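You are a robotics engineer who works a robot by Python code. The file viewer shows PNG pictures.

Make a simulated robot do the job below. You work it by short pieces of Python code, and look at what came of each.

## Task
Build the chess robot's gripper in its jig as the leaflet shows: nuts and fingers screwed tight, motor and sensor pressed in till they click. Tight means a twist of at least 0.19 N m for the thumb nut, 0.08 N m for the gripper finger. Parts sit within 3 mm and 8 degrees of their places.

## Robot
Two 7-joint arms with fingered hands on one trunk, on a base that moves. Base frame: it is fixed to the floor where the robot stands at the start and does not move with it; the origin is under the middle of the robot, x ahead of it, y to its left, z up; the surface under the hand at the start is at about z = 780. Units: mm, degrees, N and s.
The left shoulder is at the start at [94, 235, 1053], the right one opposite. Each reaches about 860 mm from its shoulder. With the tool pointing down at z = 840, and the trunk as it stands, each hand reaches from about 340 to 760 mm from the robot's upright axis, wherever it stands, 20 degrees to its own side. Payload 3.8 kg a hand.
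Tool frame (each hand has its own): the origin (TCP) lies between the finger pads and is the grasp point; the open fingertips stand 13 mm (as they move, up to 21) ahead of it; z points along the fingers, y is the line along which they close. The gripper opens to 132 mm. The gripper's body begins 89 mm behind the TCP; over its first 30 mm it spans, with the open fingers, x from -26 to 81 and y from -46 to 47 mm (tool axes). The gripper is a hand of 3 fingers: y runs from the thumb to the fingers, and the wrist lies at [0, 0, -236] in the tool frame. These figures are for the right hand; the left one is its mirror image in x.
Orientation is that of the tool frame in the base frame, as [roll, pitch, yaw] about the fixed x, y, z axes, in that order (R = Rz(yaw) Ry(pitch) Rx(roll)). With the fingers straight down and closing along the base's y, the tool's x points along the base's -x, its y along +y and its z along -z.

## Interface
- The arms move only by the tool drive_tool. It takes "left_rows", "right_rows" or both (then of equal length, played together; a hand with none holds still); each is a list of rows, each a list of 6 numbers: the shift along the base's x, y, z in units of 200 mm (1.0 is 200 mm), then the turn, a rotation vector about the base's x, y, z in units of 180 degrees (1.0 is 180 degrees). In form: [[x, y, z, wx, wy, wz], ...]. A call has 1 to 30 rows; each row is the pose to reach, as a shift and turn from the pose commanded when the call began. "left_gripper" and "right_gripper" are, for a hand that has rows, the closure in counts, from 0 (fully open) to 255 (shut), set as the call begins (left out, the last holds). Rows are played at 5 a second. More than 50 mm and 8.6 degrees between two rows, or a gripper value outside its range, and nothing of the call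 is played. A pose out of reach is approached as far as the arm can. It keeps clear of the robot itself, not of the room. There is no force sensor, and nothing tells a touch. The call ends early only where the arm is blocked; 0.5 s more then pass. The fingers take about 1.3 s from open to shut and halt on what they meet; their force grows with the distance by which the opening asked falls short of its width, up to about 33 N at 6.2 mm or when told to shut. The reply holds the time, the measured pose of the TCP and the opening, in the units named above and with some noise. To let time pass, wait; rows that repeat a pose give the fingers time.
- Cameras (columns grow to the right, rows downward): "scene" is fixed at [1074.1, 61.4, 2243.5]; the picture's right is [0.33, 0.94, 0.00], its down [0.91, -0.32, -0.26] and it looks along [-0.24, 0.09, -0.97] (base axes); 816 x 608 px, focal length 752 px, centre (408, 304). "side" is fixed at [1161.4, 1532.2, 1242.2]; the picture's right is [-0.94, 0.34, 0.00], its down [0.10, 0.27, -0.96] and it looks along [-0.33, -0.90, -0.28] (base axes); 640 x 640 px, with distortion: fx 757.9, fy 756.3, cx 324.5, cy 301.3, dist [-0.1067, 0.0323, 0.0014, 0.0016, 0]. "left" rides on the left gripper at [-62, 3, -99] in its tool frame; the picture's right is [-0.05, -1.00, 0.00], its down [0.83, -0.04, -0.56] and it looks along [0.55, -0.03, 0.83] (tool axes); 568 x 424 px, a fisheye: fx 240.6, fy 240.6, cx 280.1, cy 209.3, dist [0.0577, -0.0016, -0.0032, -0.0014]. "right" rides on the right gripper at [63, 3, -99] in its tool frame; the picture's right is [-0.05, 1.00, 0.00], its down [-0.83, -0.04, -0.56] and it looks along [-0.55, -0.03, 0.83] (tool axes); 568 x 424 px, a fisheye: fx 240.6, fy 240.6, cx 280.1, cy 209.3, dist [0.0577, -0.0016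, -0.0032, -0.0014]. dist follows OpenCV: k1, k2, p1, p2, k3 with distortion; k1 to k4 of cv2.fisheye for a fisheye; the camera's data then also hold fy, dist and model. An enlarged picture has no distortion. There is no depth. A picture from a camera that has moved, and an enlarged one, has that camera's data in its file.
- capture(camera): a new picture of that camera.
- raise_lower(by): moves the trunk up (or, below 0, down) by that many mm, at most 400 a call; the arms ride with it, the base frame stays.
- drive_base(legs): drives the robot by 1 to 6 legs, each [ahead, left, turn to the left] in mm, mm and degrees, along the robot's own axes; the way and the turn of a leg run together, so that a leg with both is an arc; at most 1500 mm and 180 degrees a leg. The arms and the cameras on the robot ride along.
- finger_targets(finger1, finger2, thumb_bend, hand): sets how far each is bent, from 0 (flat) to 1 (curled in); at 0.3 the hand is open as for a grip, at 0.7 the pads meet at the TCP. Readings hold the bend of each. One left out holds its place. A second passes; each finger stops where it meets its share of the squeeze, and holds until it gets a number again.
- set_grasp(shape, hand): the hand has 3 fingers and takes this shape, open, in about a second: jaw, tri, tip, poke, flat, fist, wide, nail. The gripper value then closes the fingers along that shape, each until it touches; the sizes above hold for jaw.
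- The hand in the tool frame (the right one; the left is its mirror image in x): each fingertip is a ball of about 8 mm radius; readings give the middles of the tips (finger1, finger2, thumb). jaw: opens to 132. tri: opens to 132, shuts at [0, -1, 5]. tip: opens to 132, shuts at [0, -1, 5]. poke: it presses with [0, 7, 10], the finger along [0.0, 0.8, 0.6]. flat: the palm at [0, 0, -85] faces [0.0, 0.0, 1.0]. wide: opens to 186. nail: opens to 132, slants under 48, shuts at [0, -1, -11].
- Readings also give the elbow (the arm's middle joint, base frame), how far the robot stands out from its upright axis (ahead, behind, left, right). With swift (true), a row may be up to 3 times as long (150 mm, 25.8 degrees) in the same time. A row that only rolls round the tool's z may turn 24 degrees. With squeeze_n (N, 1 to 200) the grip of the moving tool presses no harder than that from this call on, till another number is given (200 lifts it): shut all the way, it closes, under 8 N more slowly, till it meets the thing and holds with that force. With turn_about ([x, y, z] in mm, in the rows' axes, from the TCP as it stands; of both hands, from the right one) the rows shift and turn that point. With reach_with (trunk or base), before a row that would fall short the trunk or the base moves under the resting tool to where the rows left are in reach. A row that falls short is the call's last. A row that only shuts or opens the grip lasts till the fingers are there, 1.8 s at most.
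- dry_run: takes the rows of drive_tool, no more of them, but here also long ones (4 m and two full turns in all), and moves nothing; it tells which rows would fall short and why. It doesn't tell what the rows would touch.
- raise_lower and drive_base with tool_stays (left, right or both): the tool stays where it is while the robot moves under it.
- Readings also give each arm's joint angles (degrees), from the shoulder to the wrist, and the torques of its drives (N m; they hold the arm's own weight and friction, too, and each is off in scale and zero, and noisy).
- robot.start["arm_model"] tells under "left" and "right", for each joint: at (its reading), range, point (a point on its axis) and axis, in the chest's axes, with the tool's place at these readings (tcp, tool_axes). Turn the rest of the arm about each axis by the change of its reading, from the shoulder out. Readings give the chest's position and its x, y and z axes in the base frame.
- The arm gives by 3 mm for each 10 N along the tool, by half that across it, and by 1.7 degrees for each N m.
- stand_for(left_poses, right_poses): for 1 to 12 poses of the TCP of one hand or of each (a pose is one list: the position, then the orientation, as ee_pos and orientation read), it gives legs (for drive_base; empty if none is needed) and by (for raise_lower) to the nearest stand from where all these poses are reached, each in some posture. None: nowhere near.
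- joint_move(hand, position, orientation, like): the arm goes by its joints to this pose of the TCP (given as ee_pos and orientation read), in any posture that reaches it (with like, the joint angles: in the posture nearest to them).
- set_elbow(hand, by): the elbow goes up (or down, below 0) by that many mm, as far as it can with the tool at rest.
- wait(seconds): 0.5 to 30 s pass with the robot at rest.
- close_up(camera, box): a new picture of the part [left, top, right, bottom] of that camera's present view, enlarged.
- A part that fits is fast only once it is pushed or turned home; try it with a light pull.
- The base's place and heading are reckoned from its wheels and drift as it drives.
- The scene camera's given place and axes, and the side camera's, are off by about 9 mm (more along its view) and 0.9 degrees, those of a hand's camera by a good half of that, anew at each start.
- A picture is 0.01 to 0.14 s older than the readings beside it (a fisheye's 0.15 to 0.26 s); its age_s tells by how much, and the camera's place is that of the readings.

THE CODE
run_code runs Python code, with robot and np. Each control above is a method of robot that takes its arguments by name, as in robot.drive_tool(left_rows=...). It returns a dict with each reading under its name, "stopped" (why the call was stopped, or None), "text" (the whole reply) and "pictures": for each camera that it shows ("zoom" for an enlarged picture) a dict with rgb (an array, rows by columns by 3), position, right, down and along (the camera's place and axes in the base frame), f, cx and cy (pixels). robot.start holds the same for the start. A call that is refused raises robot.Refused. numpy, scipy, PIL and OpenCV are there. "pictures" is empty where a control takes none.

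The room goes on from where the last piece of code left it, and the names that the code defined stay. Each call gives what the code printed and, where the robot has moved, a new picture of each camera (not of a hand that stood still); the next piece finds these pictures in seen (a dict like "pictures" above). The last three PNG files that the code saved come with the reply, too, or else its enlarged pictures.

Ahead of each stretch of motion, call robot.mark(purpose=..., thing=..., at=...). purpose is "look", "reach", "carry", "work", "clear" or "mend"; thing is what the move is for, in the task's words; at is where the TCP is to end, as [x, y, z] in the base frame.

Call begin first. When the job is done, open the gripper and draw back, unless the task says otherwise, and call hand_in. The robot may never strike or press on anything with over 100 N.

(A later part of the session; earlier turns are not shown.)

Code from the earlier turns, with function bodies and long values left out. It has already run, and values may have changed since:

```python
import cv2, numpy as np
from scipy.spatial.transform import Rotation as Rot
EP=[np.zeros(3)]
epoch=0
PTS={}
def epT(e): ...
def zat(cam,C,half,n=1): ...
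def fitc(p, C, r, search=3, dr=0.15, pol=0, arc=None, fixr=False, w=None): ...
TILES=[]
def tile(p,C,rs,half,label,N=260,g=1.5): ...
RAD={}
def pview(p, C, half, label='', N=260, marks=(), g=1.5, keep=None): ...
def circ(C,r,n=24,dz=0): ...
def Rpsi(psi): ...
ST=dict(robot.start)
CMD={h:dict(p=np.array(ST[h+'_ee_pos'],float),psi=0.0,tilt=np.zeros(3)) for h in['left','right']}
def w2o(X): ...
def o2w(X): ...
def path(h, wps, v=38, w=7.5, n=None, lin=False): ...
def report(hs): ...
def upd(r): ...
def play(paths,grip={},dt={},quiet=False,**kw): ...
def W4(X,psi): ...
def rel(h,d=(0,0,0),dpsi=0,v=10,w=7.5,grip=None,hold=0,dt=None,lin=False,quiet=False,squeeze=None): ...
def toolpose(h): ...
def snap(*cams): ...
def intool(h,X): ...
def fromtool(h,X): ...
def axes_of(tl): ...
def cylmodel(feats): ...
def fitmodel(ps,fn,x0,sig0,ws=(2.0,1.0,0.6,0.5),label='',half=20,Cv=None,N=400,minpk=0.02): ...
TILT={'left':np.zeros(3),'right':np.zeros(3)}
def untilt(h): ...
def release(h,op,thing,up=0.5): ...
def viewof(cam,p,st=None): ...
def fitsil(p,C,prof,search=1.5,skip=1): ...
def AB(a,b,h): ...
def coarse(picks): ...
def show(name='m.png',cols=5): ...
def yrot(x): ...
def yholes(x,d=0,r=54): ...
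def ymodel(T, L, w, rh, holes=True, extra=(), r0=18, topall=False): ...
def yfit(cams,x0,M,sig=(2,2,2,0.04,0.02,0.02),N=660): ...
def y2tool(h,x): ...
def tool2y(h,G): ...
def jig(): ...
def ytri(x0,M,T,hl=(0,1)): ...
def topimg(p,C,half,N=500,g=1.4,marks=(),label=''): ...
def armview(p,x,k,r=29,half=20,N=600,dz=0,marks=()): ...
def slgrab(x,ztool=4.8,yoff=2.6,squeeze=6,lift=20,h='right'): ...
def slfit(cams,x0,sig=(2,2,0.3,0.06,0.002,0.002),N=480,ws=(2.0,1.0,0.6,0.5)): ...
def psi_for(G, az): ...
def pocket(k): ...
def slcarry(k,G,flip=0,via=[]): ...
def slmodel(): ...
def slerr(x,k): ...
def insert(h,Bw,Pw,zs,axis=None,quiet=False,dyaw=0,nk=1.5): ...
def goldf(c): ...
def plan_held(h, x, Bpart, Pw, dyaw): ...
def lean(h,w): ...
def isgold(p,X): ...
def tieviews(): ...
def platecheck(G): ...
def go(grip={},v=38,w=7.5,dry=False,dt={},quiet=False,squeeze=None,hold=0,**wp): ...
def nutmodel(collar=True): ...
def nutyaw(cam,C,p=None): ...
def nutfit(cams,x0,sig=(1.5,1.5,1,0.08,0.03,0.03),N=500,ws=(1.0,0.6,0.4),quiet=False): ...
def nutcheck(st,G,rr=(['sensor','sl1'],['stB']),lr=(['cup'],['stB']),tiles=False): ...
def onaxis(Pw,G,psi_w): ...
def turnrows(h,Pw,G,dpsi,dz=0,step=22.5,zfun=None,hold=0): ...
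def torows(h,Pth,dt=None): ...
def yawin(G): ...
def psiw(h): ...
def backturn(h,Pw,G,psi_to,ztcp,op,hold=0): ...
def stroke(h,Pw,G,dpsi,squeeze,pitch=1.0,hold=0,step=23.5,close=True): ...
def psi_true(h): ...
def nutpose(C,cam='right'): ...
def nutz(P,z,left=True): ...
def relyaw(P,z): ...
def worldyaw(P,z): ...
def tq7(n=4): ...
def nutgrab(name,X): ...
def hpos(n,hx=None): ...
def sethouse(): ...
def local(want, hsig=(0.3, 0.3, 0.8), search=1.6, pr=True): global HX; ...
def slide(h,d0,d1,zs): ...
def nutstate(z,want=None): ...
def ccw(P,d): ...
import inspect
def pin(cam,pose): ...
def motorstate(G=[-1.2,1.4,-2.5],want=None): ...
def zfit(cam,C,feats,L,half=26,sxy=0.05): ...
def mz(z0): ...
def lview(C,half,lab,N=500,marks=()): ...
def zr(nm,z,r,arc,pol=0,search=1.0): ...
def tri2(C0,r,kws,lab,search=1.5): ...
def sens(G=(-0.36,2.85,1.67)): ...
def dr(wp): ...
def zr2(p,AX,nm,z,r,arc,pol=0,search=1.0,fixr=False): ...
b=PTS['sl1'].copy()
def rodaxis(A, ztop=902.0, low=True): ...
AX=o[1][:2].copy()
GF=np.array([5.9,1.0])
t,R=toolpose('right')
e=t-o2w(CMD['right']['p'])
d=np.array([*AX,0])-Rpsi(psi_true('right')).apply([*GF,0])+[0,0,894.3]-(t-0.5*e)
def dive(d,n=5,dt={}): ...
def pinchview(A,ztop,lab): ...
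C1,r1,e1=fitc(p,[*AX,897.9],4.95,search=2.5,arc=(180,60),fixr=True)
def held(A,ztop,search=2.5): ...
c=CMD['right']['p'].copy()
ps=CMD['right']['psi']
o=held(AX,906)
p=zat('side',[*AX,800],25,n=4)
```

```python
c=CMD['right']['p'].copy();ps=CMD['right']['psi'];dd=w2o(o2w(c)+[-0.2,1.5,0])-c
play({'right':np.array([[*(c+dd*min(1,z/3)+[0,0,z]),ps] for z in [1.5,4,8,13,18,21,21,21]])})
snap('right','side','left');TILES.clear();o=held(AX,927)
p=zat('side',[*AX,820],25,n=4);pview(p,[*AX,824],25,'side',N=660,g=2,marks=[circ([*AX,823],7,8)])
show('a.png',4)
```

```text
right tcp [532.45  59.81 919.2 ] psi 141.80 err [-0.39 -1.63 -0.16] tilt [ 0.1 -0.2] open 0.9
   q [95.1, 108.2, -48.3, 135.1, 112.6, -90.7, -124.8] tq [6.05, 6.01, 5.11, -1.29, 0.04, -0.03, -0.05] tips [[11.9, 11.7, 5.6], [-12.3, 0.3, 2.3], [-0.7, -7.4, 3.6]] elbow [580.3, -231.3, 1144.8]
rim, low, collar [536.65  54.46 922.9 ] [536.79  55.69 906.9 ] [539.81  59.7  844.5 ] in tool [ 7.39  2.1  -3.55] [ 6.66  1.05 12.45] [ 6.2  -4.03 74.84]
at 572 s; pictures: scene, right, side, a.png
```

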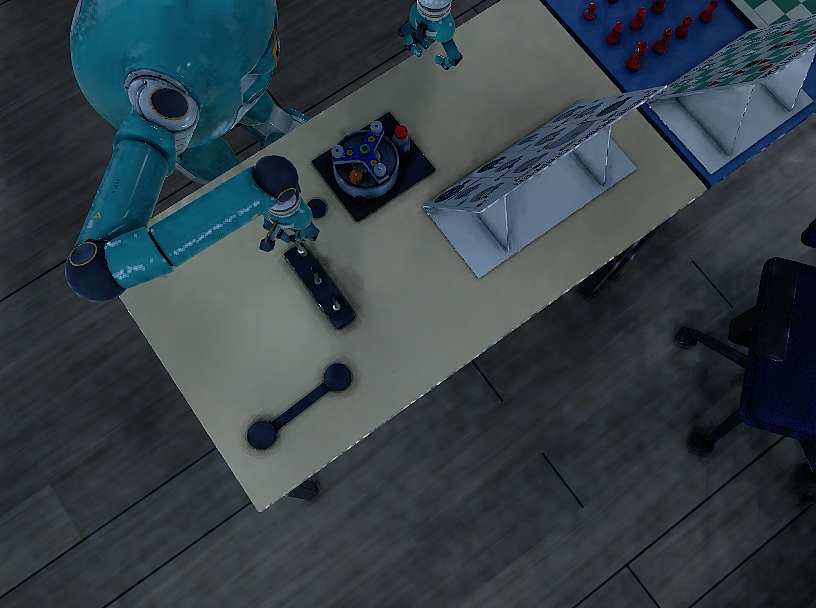

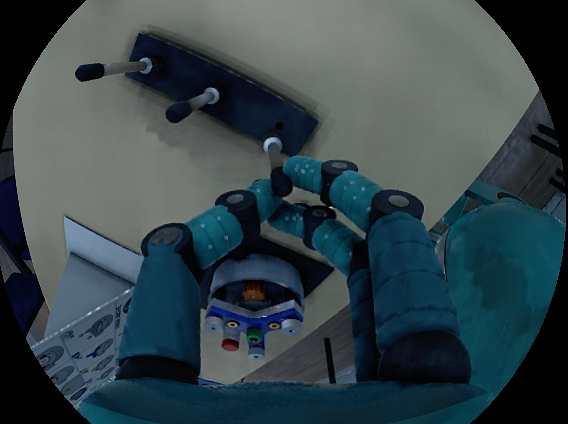

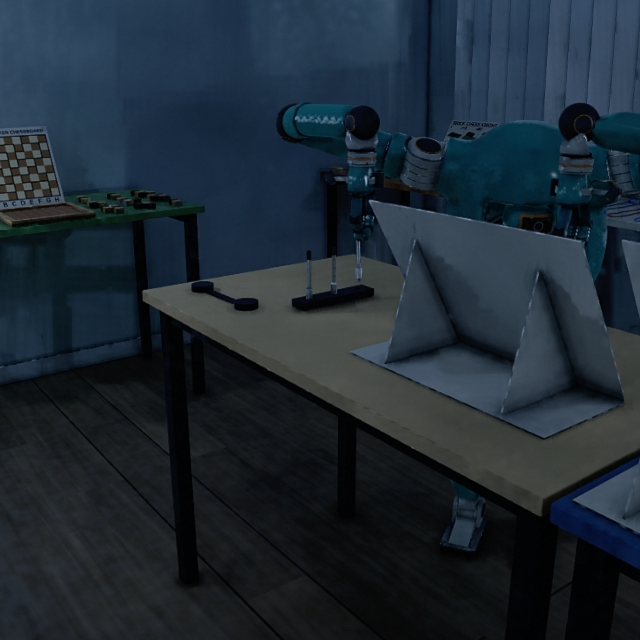

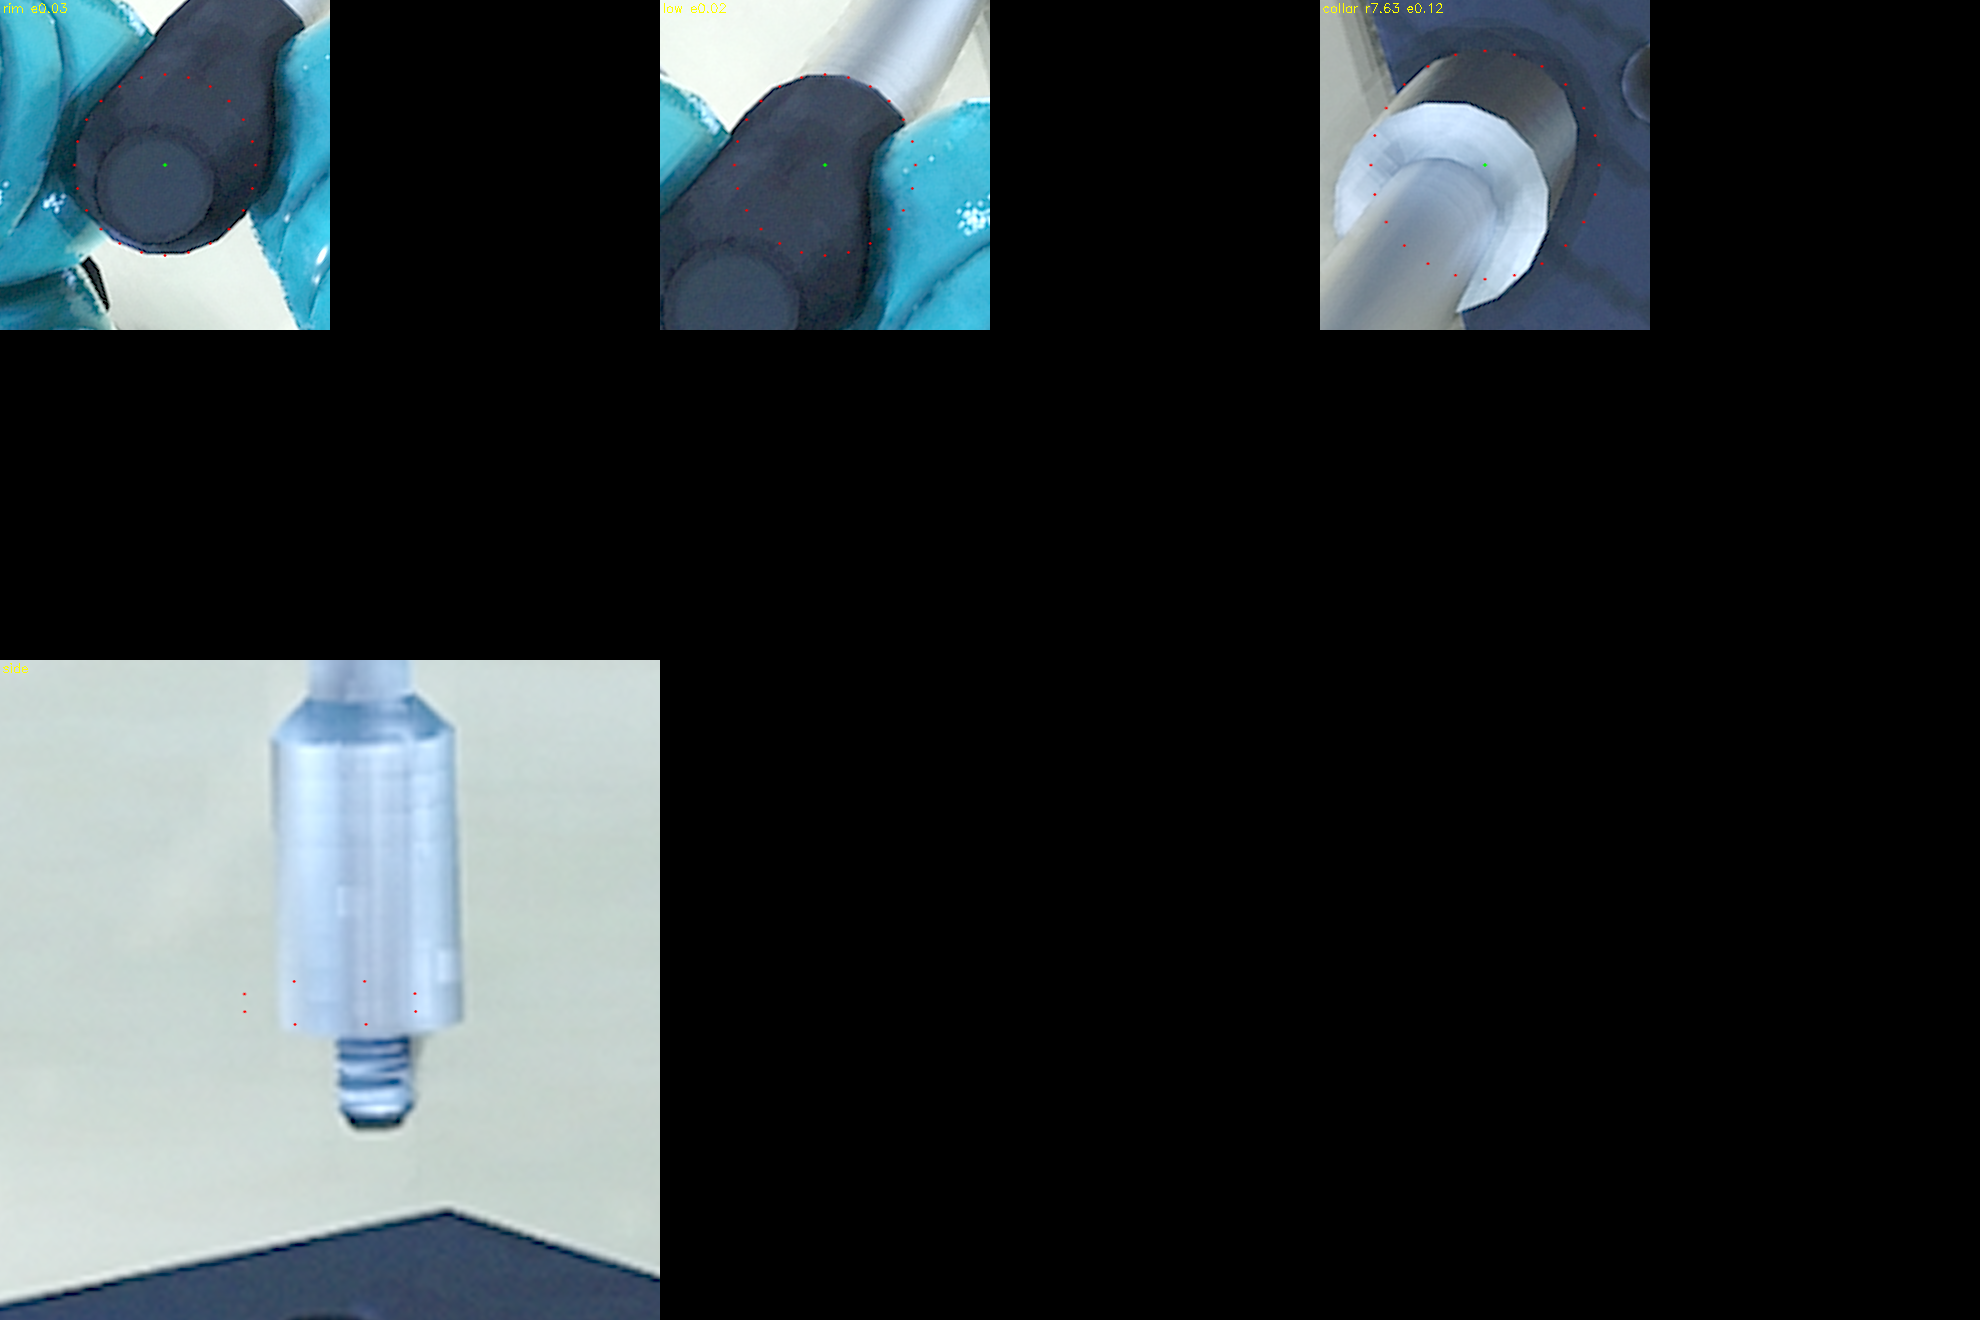

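```python
TILES.clear()
RFr=[('ring',4.95,4.1,180,60,0),('ring',4.95,20.1,0,45,0),('ring',6.96,82.5,0,125,0),('ring',6.96,104,0,55,0)]
RFl=[('side',4,24,78,0),('side',6.96,85,102,0),('ring',6.96,104,0,65,0),('ring',4.95,20.1,0,50,0)]
def rodfit(top,tl,cams=('right','left'),ws=(2.0,1.0,0.6,0.5),sigz=0.8,dl=None,Lside=None):
    top=np.array(top,float);a=axes_of(np.array(tl))[2];ps=[];fs=[]
    for c in cams:
        if c=='right':
            ps+= [zat(c,top-10*a,24,n=2),zat(c,top-92*a,28,n=2)];fs+=[RFr[:2],RFr[2:]]
        else:
            ps+= [zat(c,top-50*a,40,n=2),zat(c,top-95*a,28,n=3)];fs+=[[RFl[0]],[('side',6.96,85,Lside or 102,0)]+([] if Lside else [RFl[2]])]
    fm={id(p):cylmodel(f) for p,f in zip(ps,fs)}
    x,sd=fitmodel(ps,lambda x,p:fm[id(p)](x,p),[*top,*tl],np.array([1.5,1.5,sigz,0.04,0.04]),half=22,ws=ws)
    a=axes_of(x[3:])[2];B=x[:3]-112.3*a
    print('top',x[:3],'tip',B,'lean deg',np.degrees(x[3:]),'| in tool top',intool('right',x[:3]),'tip',intool('right',B));return x,B
x,B=rodfit([536.65,54.1,927],[-0.004,-0.1],cams=('right',),sigz=0.3)
show('a.png',4)
```

```text
top [536.85  53.71 927.37] tip [537.27  65.55 815.7 ] lean deg [-0.21 -6.07] | in tool top [ 8.05  2.54 -8.02] tip [  0.41  -6.89 103.62]
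at 572 s; pictures: a.png
```

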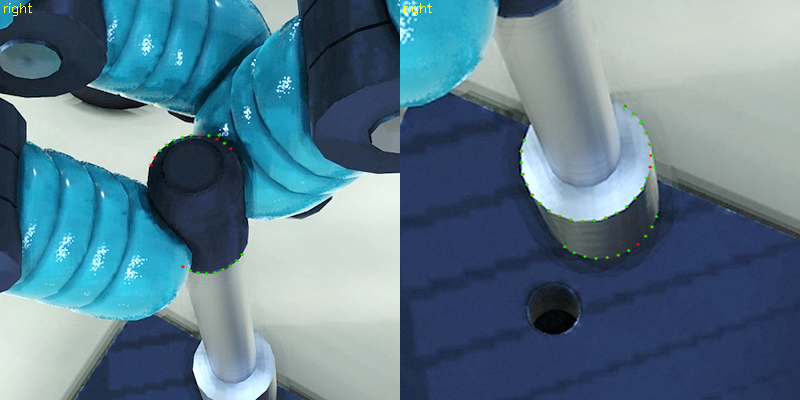

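```python
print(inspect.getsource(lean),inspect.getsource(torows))
def rodplan(x,B,bw,psi_f,gap):
    # TCP place (world) and tilt (odom rotation vector, degrees) that stand the held rod upright with its tip gap above bw
    t,R=toolpose('right');a=(B-x[:3])/np.linalg.norm(B-x[:3]);w=np.array([-a[1],a[0],0.]);w*=np.arcsin(np.linalg.norm(w))/np.linalg.norm(w)
    Q=Rot.from_euler('z',psi_f-psiw('right'),degrees=True)*Rot.from_rotvec(w);Re,_=epT(EP[epoch])
    return np.array(bw)+[0,0,gap]-Q.apply(B-t),Re.T@np.degrees(w)
hov,wt=rodplan(x,B,PTS['sl1'],208,9.5);print(hov,wt)
c=o2w(CMD['right']['p']);ps=psiw('right')
wp=[[c[0]-6,c[1]+8,c[2]+32,ps+3],[470,150,1000,165],[400,235,1004,197],[hov[0]+2,hov[1]-2,996,207],[*hov,208]]
p=path('right',[W4(q[:3],q[3]) for q in wp],28,7.5);print(len(p),robot.dry_run(right_rows=torows('right',p,wt))['text'][:400])
```

```text
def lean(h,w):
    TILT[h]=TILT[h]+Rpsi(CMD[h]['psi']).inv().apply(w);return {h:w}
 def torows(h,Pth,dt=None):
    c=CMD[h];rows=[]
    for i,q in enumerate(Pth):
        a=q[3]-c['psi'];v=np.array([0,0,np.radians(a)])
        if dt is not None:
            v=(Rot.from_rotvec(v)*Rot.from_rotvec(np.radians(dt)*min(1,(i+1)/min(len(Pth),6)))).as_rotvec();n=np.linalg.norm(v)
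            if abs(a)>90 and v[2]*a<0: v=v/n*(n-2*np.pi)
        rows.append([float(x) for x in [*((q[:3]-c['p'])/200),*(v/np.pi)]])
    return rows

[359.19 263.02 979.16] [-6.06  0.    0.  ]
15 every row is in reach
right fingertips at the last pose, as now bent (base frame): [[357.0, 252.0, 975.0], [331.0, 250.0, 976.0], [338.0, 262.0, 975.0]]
at 572 s; pictures: scene, side
```

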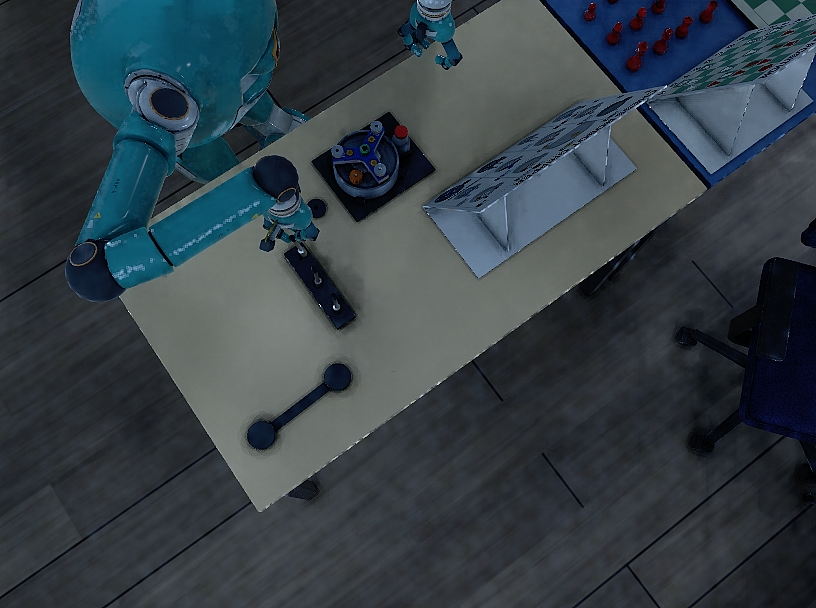

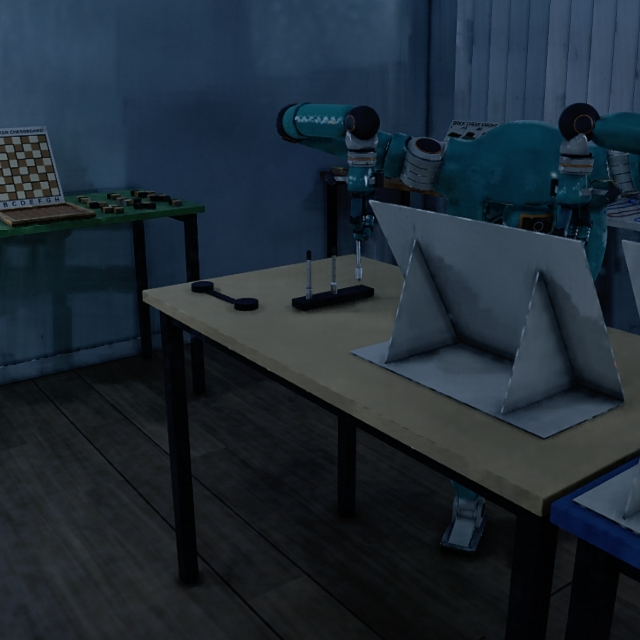

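```python
RT=intool('right',x[:3]);RB=intool('right',B)
go(right=wp,v=28,w=7.5,dt=lean('right',wt),hold=4)
snap('right','left','scene');TILES.clear()
def refs_tiles(d):
    for cam,ns in d.items():
        for n in ns:
            try:
                X=PTS[n];p=zat(cam,X,22);tile(p,X,[RAD[n][0]],20,cam+n)
            except Exception as e: print(cam,n,e)
PTS['sensor']=PTS['ctr']+[0,0,14.4];RAD['sensor']=(5.95,{'pol':-1,'dr':0.03})
refs_tiles({'right':['nA','nB','nC','sl0','sl1','sl2','sensor'],'left':['nA','nB','nC','sl0','sl1','sl2','sensor']})
show('a.png',7)
Bw=fromtool('right',RB);print(Bw)
p=zat('left',Bw+[0,0,10],30,n=3);pview(p,Bw+[0,0,10],30,'left',N=700,g=2,marks=[circ(Bw,2,8),circ(PTS['sl1'],3.2,12)])
p=zat('right',Bw+[0,0,10],30,n=3);pview(p,Bw+[0,0,10],24,'right',N=700,g=2,marks=[circ(Bw,2,8),circ(PTS['sl1'],3.2,12)])
show('b.png',2)
```

```text
right tcp [358.66 262.54 977.7 ] psi 209.58 err [-0.51 -0.5  -1.46] tilt [ 5.74 -2.  ] open 0.7
   q [132.7, 50.5, -68.6, 113.0, 111.4, -102.0, -153.4] tq [14.38, 3.92, 5.41, -1.62, 0.02, -0.14, -0.15] tips [[11.2, 9.9, 5.2], [-11.9, 0.1, 0.1], [-0.7, -7.4, 3.6]] elbow [550.1, 79.1, 1171.5]
[366.6  264.88 875.3 ]
at 576 s; pictures: scene, right, side, a.png, b.png
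```

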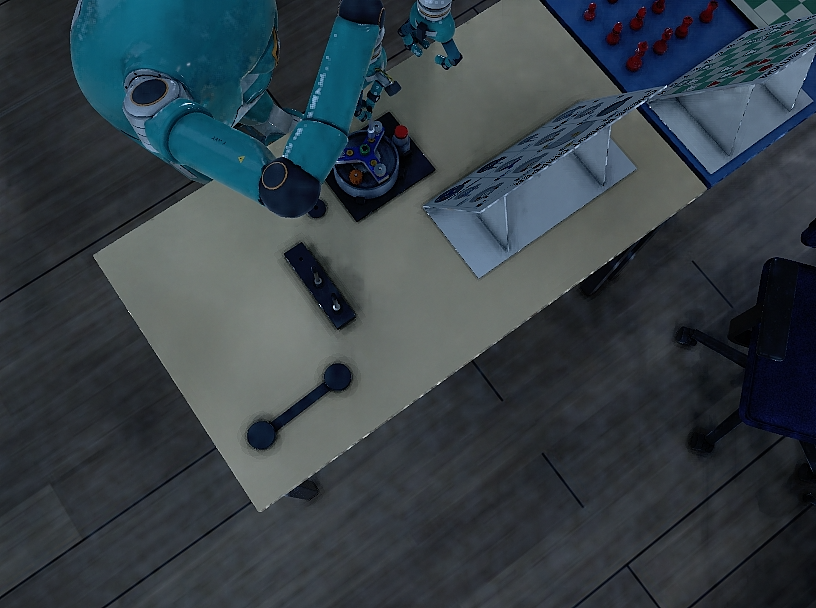

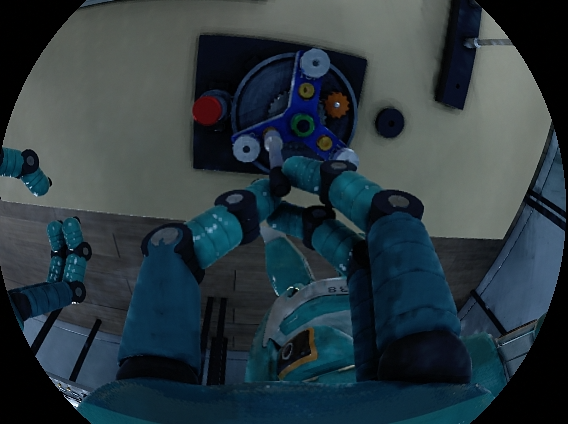

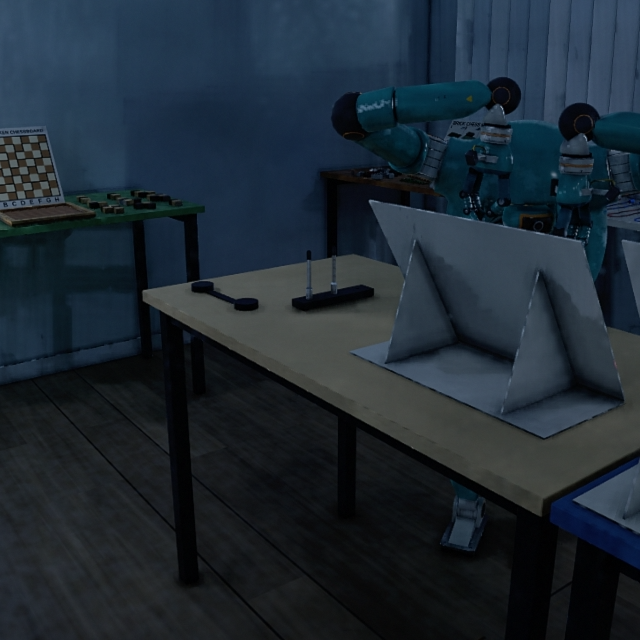

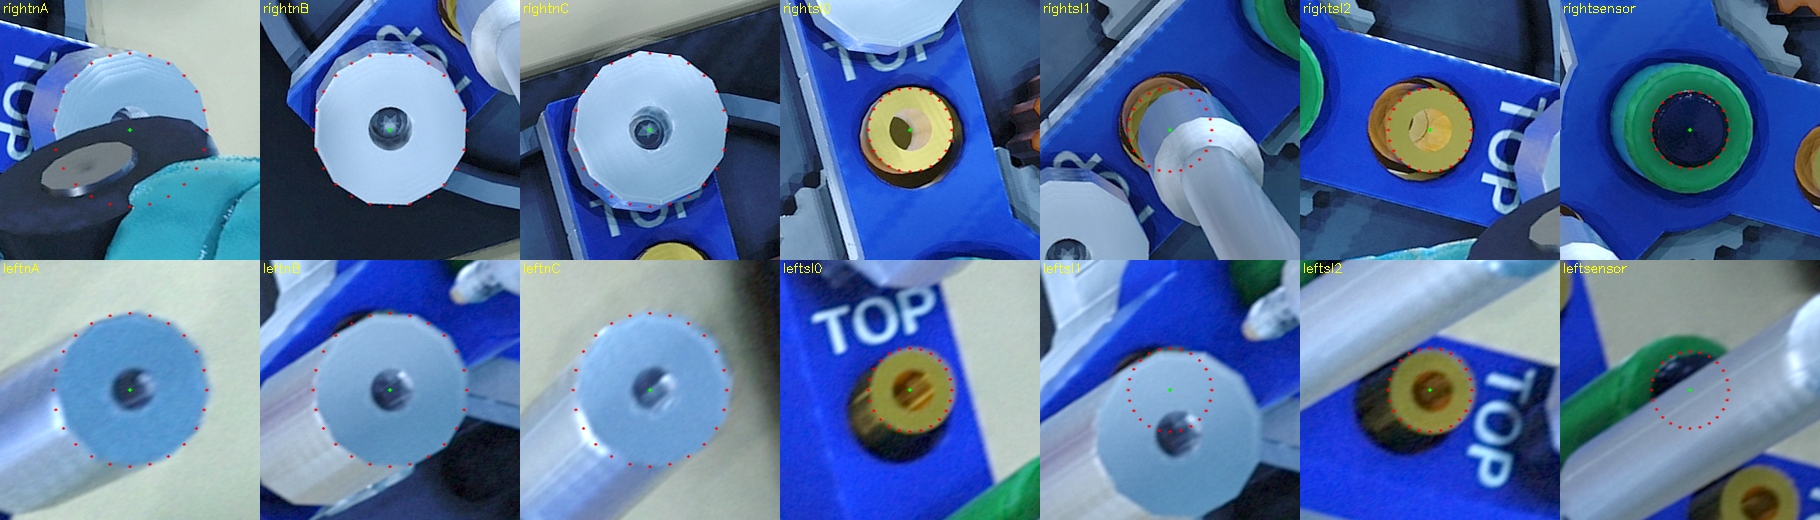

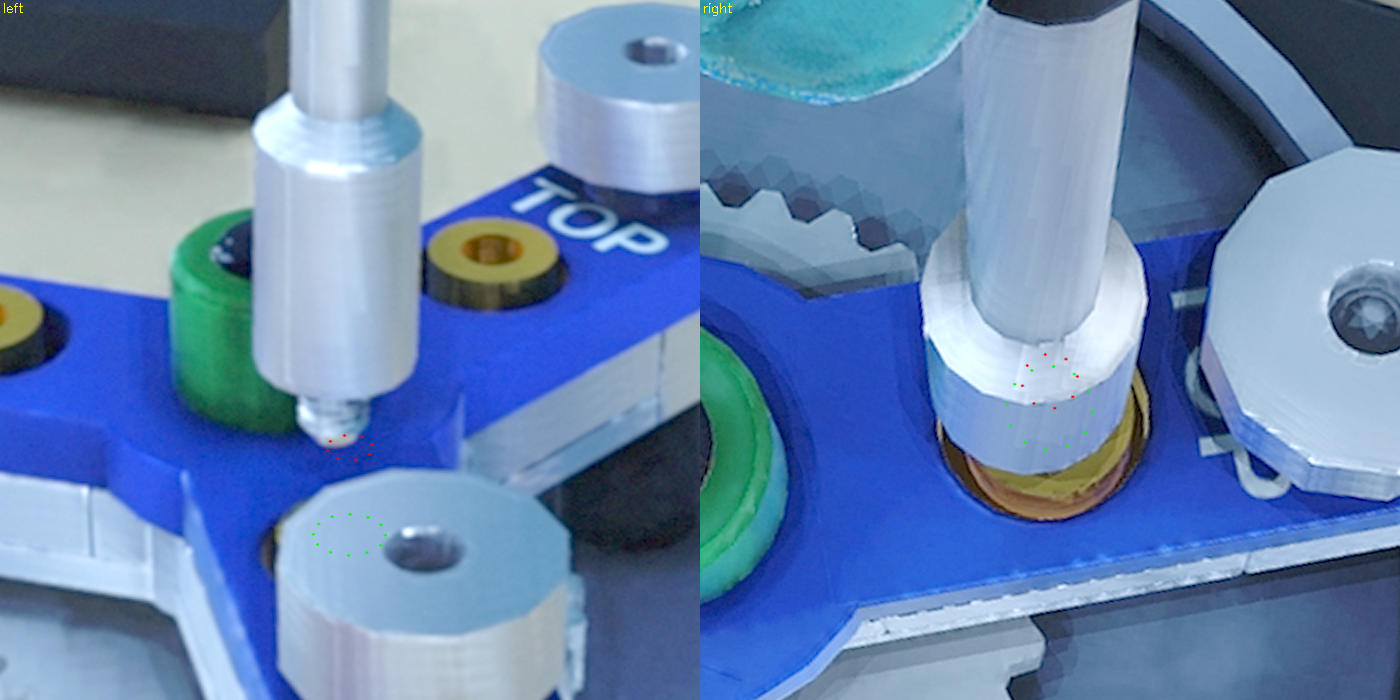

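```python
TILES.clear()
local({'right':['nB','nC','sl0','sl2'],'left':['nA','nB','nC','sl0','sl2']},search=1.6);TILES.clear()
T0=fromtool('right',RT);B0=Bw+[1.3,-0.8,0];a=(T0-B0)/np.linalg.norm(T0-B0)
x,B=rodfit(T0,a[:2])
print('tip-boss',B-PTS['sl1'],'arm err',toolpose('right')[0]-o2w(CMD['right']['p']))
p=zat('left',B,20,n=4);a=axes_of(x[3:])[2];pview(p,B+[0,0,3],12,'tip',N=400,g=1.5,marks=[circ(B,2,16),circ(B+a,2.9,16),circ(B+8.3*a,6.96,24)])
show('a.png',5)
```

```text
housing [-0.01 -0.31 -0.92] off: [] median 0.08
top [366.24 265.27 987.78] tip [368.59 264.55 875.51] lean deg [-1.2   0.37] | in tool top [ 8.31  1.73 -8.31] tip [  2.13  -5.58 103.58]
tip-boss [ 1.9  -0.33  9.41] arm err [-0.24 -0.42 -0.37]
at 576 s; pictures: a.png
```

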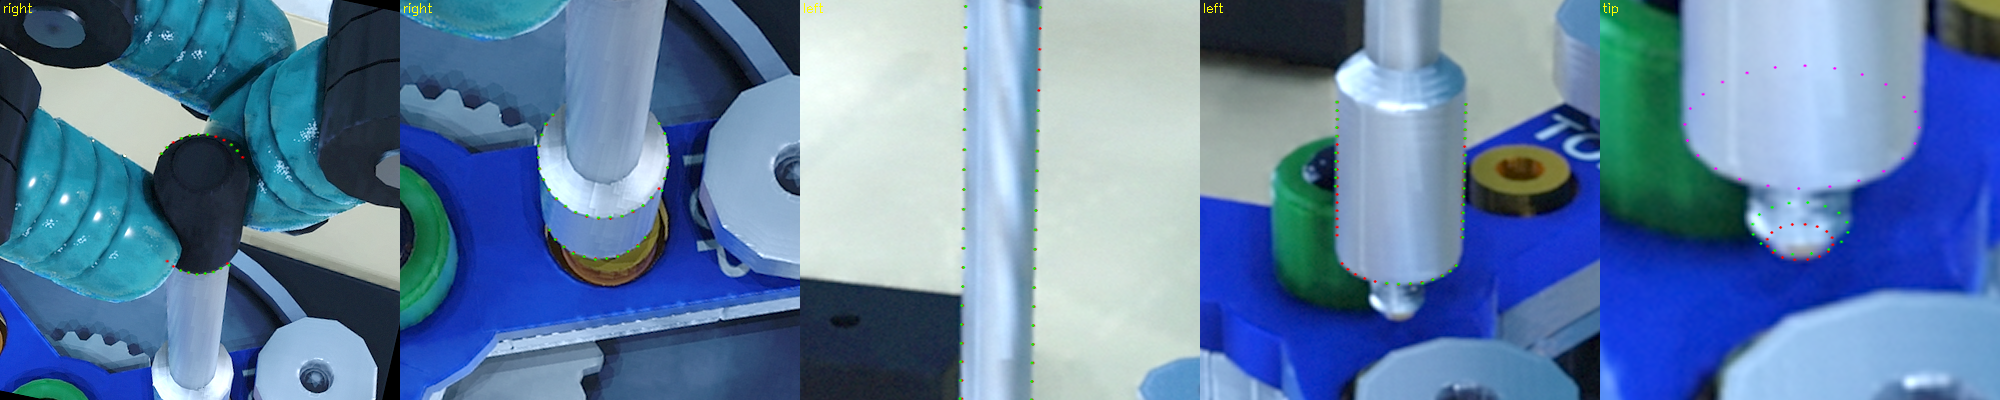

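```python
RT=intool('right',x[:3]);RB=intool('right',B)
insert('right',B,PTS['sl1']+[-0.1,-0.2,0],[1,3,5,7,8.5,9.8,11,12.2,12.2],axis=x[:3]-B)
WANT={'right':['nB','nC','sl0','sl2'],'left':['nA','nB','nC','sl0','sl2']}
def rodstate(n,Lside=None,cams=('right','left'),T0=None,B0=None,want=None):
    global RT,RB
    snap('right','left');n0=len(TILES);local(want or WANT,search=1.6);del TILES[n0:]
    T0=fromtool('right',RT) if T0 is None else T0;B0=fromtool('right',RB) if B0 is None else B0;a=(T0-B0)/np.linalg.norm(T0-B0)
    x,B=rodfit(T0,a[:2],Lside=Lside,cams=cams);RT=intool('right',x[:3]);RB=intool('right',B)
    print('tip-boss',B-PTS[n],'top-boss',x[:3]-PTS[n],'gap %.2f'%(x[2]-104-PTS[n][2]),'arm err',toolpose('right')[0]-o2w(CMD['right']['p']));return x,B
TILES.clear();x,B=rodstate('sl1');show('a.png',5)
```

```text
right tcp [359.   263.62 966.7 ] psi 209.82 err [-0.39  1.13 -0.26] tilt [ 4.28 -2.03] open 0.7
   q [130.7, 50.9, -68.6, 113.8, 110.6, -100.5, -153.7] tq [13.71, 3.39, 5.72, -1.12, 0.01, -0.05, -0.13] tips [[11.2, 9.9, 5.2], [-11.9, 0.1, 0.1], [-0.7, -7.4, 3.6]] elbow [551.5, 74.9, 1160.5]
housing [ 0.   -0.32 -0.89] off: [] median 0.11
top [366.61 265.32 975.99] tip [366.42 264.66 863.69] lean deg [0.1  0.34] | in tool top [ 8.21  1.62 -8.26] tip [  2.37  -5.59 103.66]
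tip-boss [-0.26 -0.2  -2.4 ] top-boss [ -0.07   0.46 109.9 ] gap 5.90 arm err [-0.12  0.1   0.3 ]
at 578 s; pictures: scene, right, side, a.png
```

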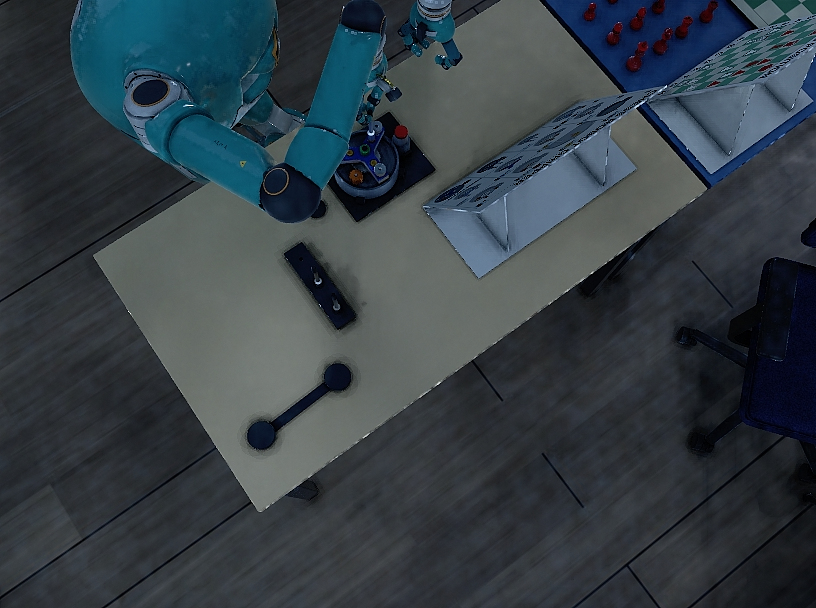

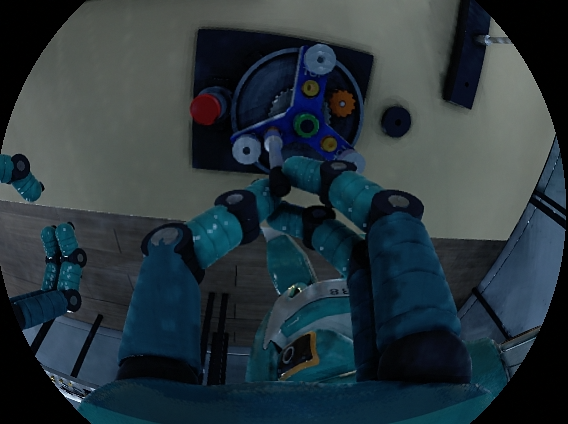

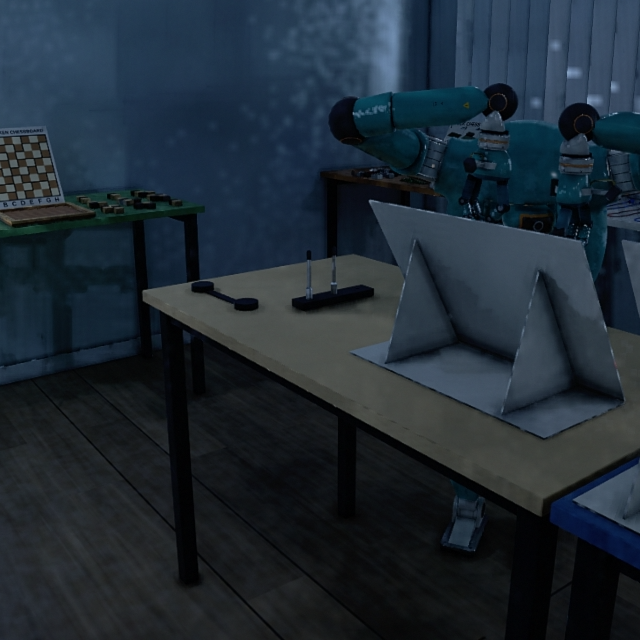

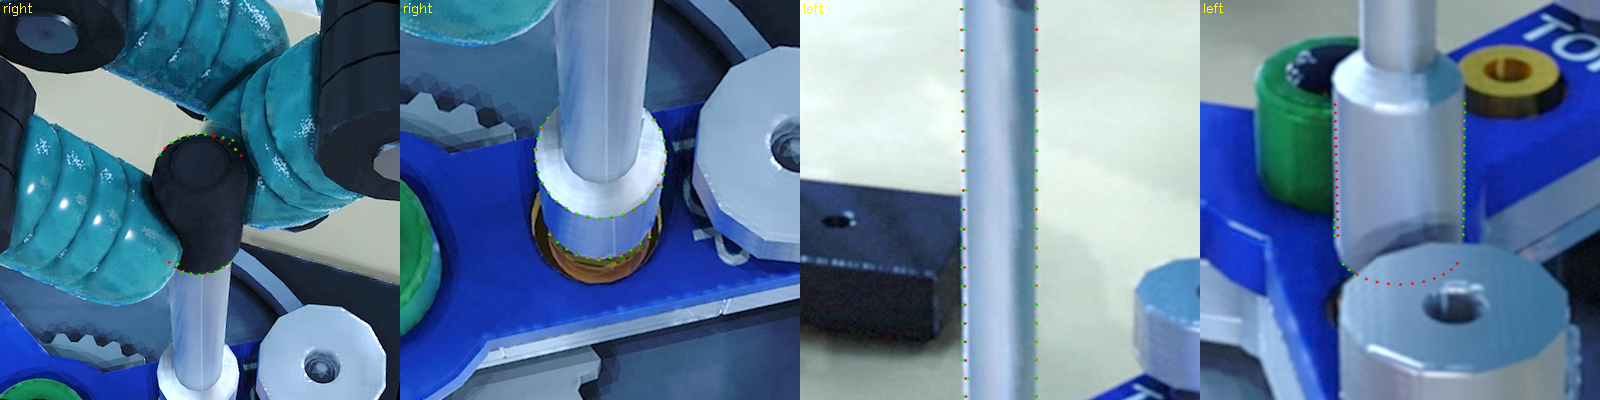

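```python
def straighten(zs,ks,dxy=(0,0)):
    h='right';t,R=toolpose(h);Re,_=epT(EP[epoch]);u=(4.5-RT[2])/(RB[2]-RT[2]);v=Re.T@(R@(RT+u*(RB-RT)));w=np.radians(untilt(h)[h]);rows=[];dxy=Re.T@np.array([*dxy,0.])
    for z,k in zip(zs,ks):
        d=v-Rot.from_rotvec(w*k).apply(v)+[0,0,-z]+dxy*k;rows.append([float(q) for q in [*(d/200),*(w*k/np.pi)]])
    r=upd(robot.drive_tool(right_rows=rows));CMD[h]['p']=CMD[h]['p']+d
    if r.get('stopped'): print(r['text'][:300])
    report([h])
robot.mark(purpose='work',thing='gripper finger',at=[359.,263.,960.])
straighten([1,2,2.7,2.8,2.8,2.8,2.8,2.8],[0,0,0.15,0.45,0.75,0.95,1,1],dxy=(0.05,-0.4))
RFl[2]=('ring',6.96,104,0,65,0)
src=inspect.getsource(rodfit).replace("[('side',6.96,85,Lside or 102,0)]+","[('side',6.96,85,Lside or 102,0),('ring',6.96,82.5,0,75,0)]+");exec(src)
snap('right');T0=fromtool('right',[7.6,0.8,-8.3]);TILES.clear()
x,B=rodstate('sl1',Lside=97,T0=T0,B0=np.array([*PTS['sl1'][:2],T0[2]-112.3]));show('a.png',5)
```

```text
right tcp [359.55 262.3  965.1 ] psi 209.80 err [-0.18  0.37  0.5 ] tilt [-0.09 -0.05] open 0.5
   q [129.4, 54.4, -67.7, 115.4, 111.4, -96.5, -155.4] tq [12.85, 3.45, 5.34, -0.77, 0.18, 0.17, -0.17] tips [[11.2, 9.9, 5.2], [-11.9, 0.1, 0.1], [0.4, -6.4, 3.4]] elbow [564.1, 61.6, 1154.5]
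housing [-0.11 -0.29 -0.84] off: [] median 0.12
top [367.32 264.54 973.12] tip [366.88 264.51 860.82] lean deg [0.23 0.02] | in tool top [ 7.48  0.45 -8.33] tip [  7.15   0.2  103.97]
tip-boss [ 0.32 -0.36 -5.27] top-boss [  0.76  -0.33 107.02] gap 3.02 arm err [ 0.77 -0.48  0.19]
at 579 s; pictures: scene, right, side, a.png
```

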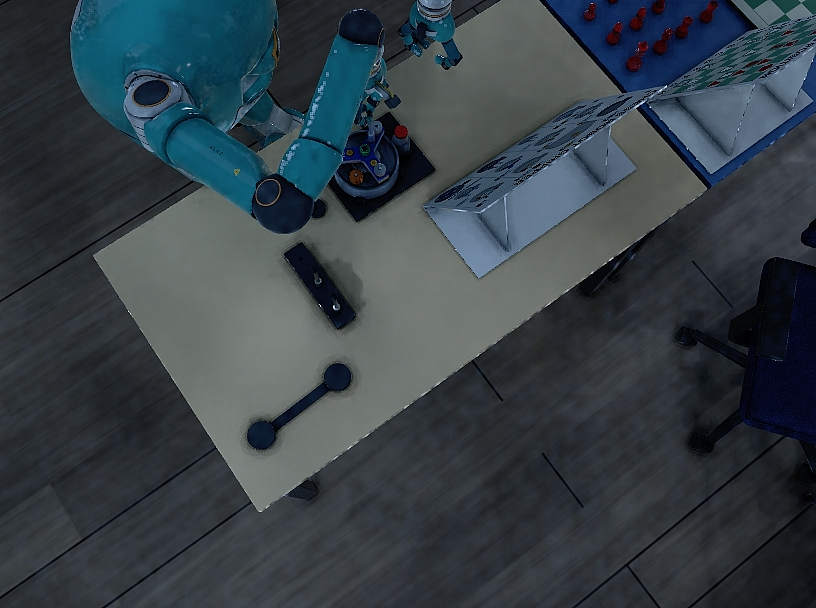

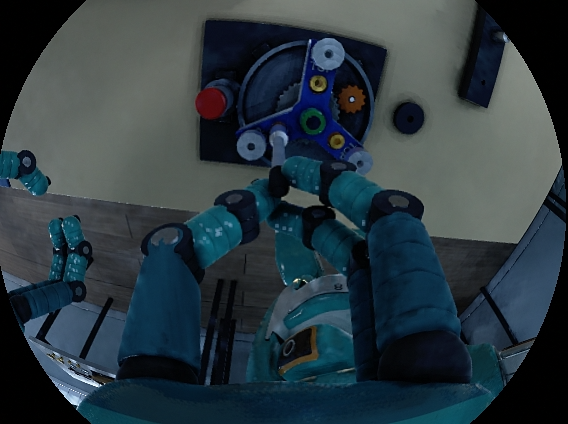

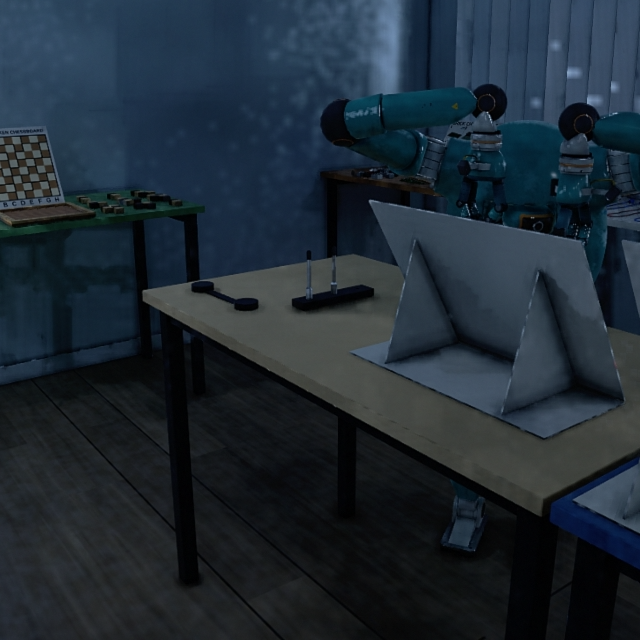

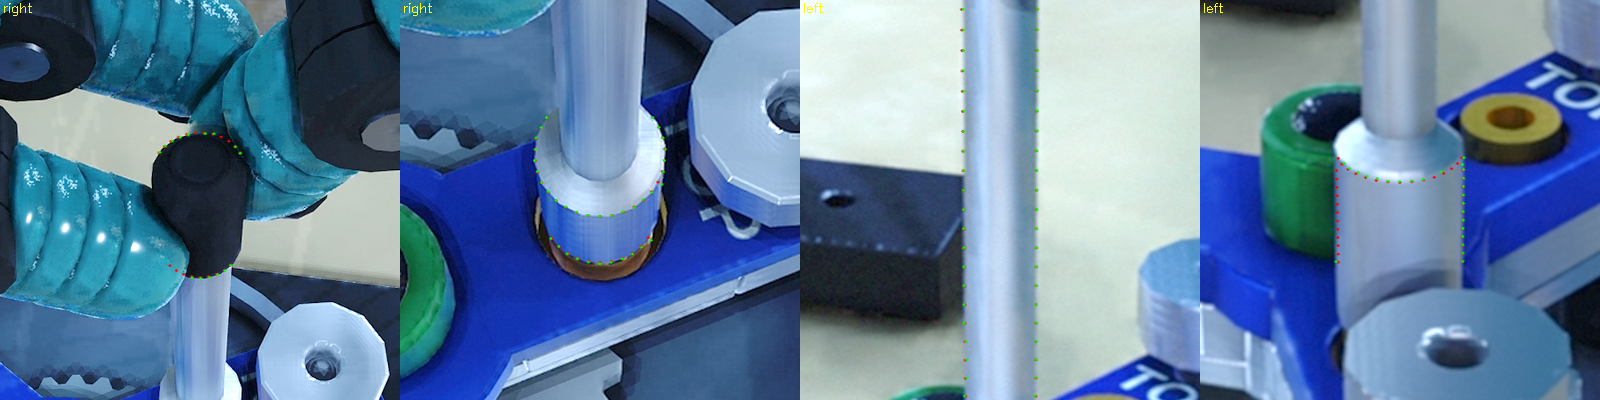

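```python
P=np.array([366.75,264.75,866.1]);G=np.array([7.4,0.4])
def rstroke(P,G,dpsi,squeeze,pre=0.,pitch=1.0,close=True,step=23.5,hold=0):
    rows=turnrows('right',P,G,dpsi,step=step,zfun=lambda a:-pre*min(1,4*a)+dpsi/360*pitch*a,hold=hold)
    if close: rows=np.vstack([[[*CMD['right']['p'],CMD['right']['psi']]],rows])
    t=robot.dry_run(right_rows=torows('right',rows))['text']
    if 'every row' not in t: print(t[:400]);raise RuntimeError('dry')
    t0=ST['time_s'];play({'right':rows},{'right':255} if close else {},quiet=True,squeeze_n=squeeze)
    print('t %.1f psi %.0f j7 %.1f tq7 %.2f'%(ST['time_s']-t0,psiw('right'),ST['right_joint angles'][6],ST['right_joint torques'][6]),ST['right_fingertips'],'err',np.array(ST['right_ee_pos'])-CMD['right']['p'])
try:
    rstroke(P,G,-316,18,pre=0.8,close=False,hold=2)
except robot.Refused as e: print('refused',e)
```

```text
refused row 2 steps farther than a row can; nothing moved
at 579 s; pictures: scene, side
```

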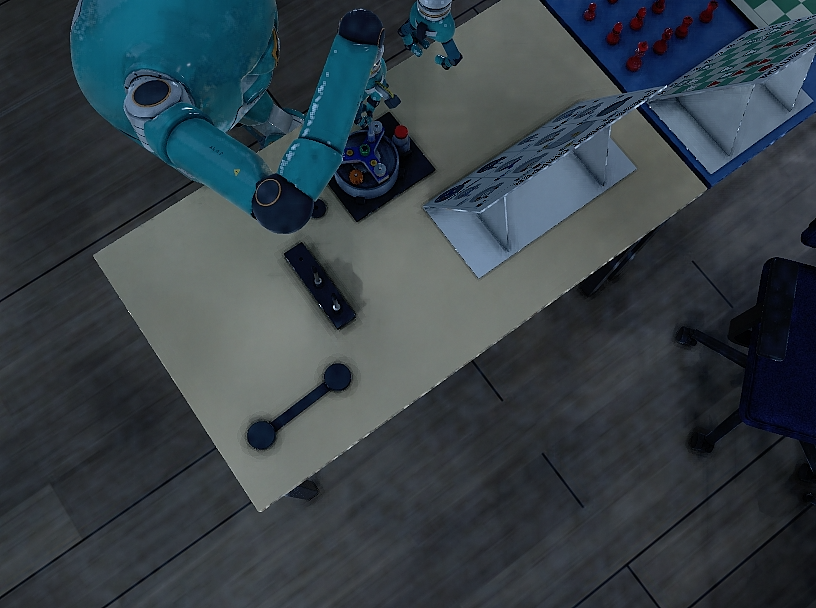

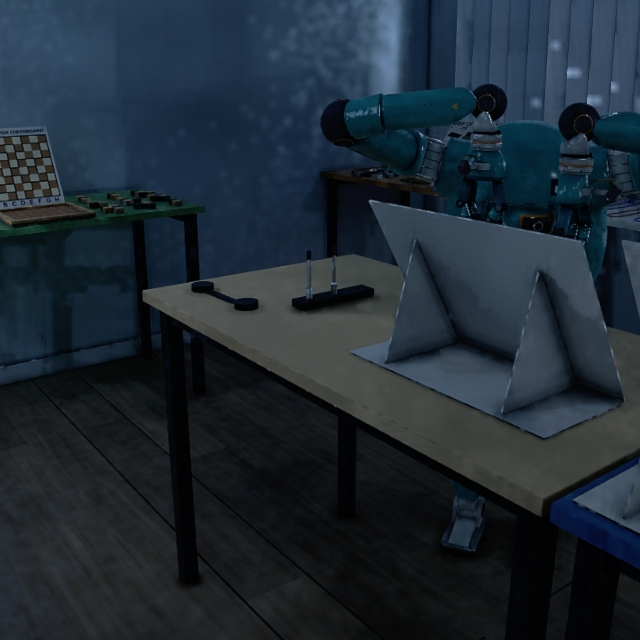

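```python
try:
    rstroke(P,G,-316,18,pre=0.8,close=False,hold=2,step=14)
    snap('right','left');TILES.clear()
    refs_tiles({'right':['nA','nB','nC','sl0','sl2'],'left':['nA','nB','nC','sl0','sl2']});show('b.png',5)
except robot.Refused as e: print('refused',e)
```

```text
t 5.7 psi -108 j7 150.9 tq7 -0.19 [[11.2, 9.9, 5.2], [-11.9, 0.1, 0.1], [0.4, -6.4, 3.4]] err [-0.28 -0.09 -0.53]
at 585 s; pictures: scene, right, side, b.png
```

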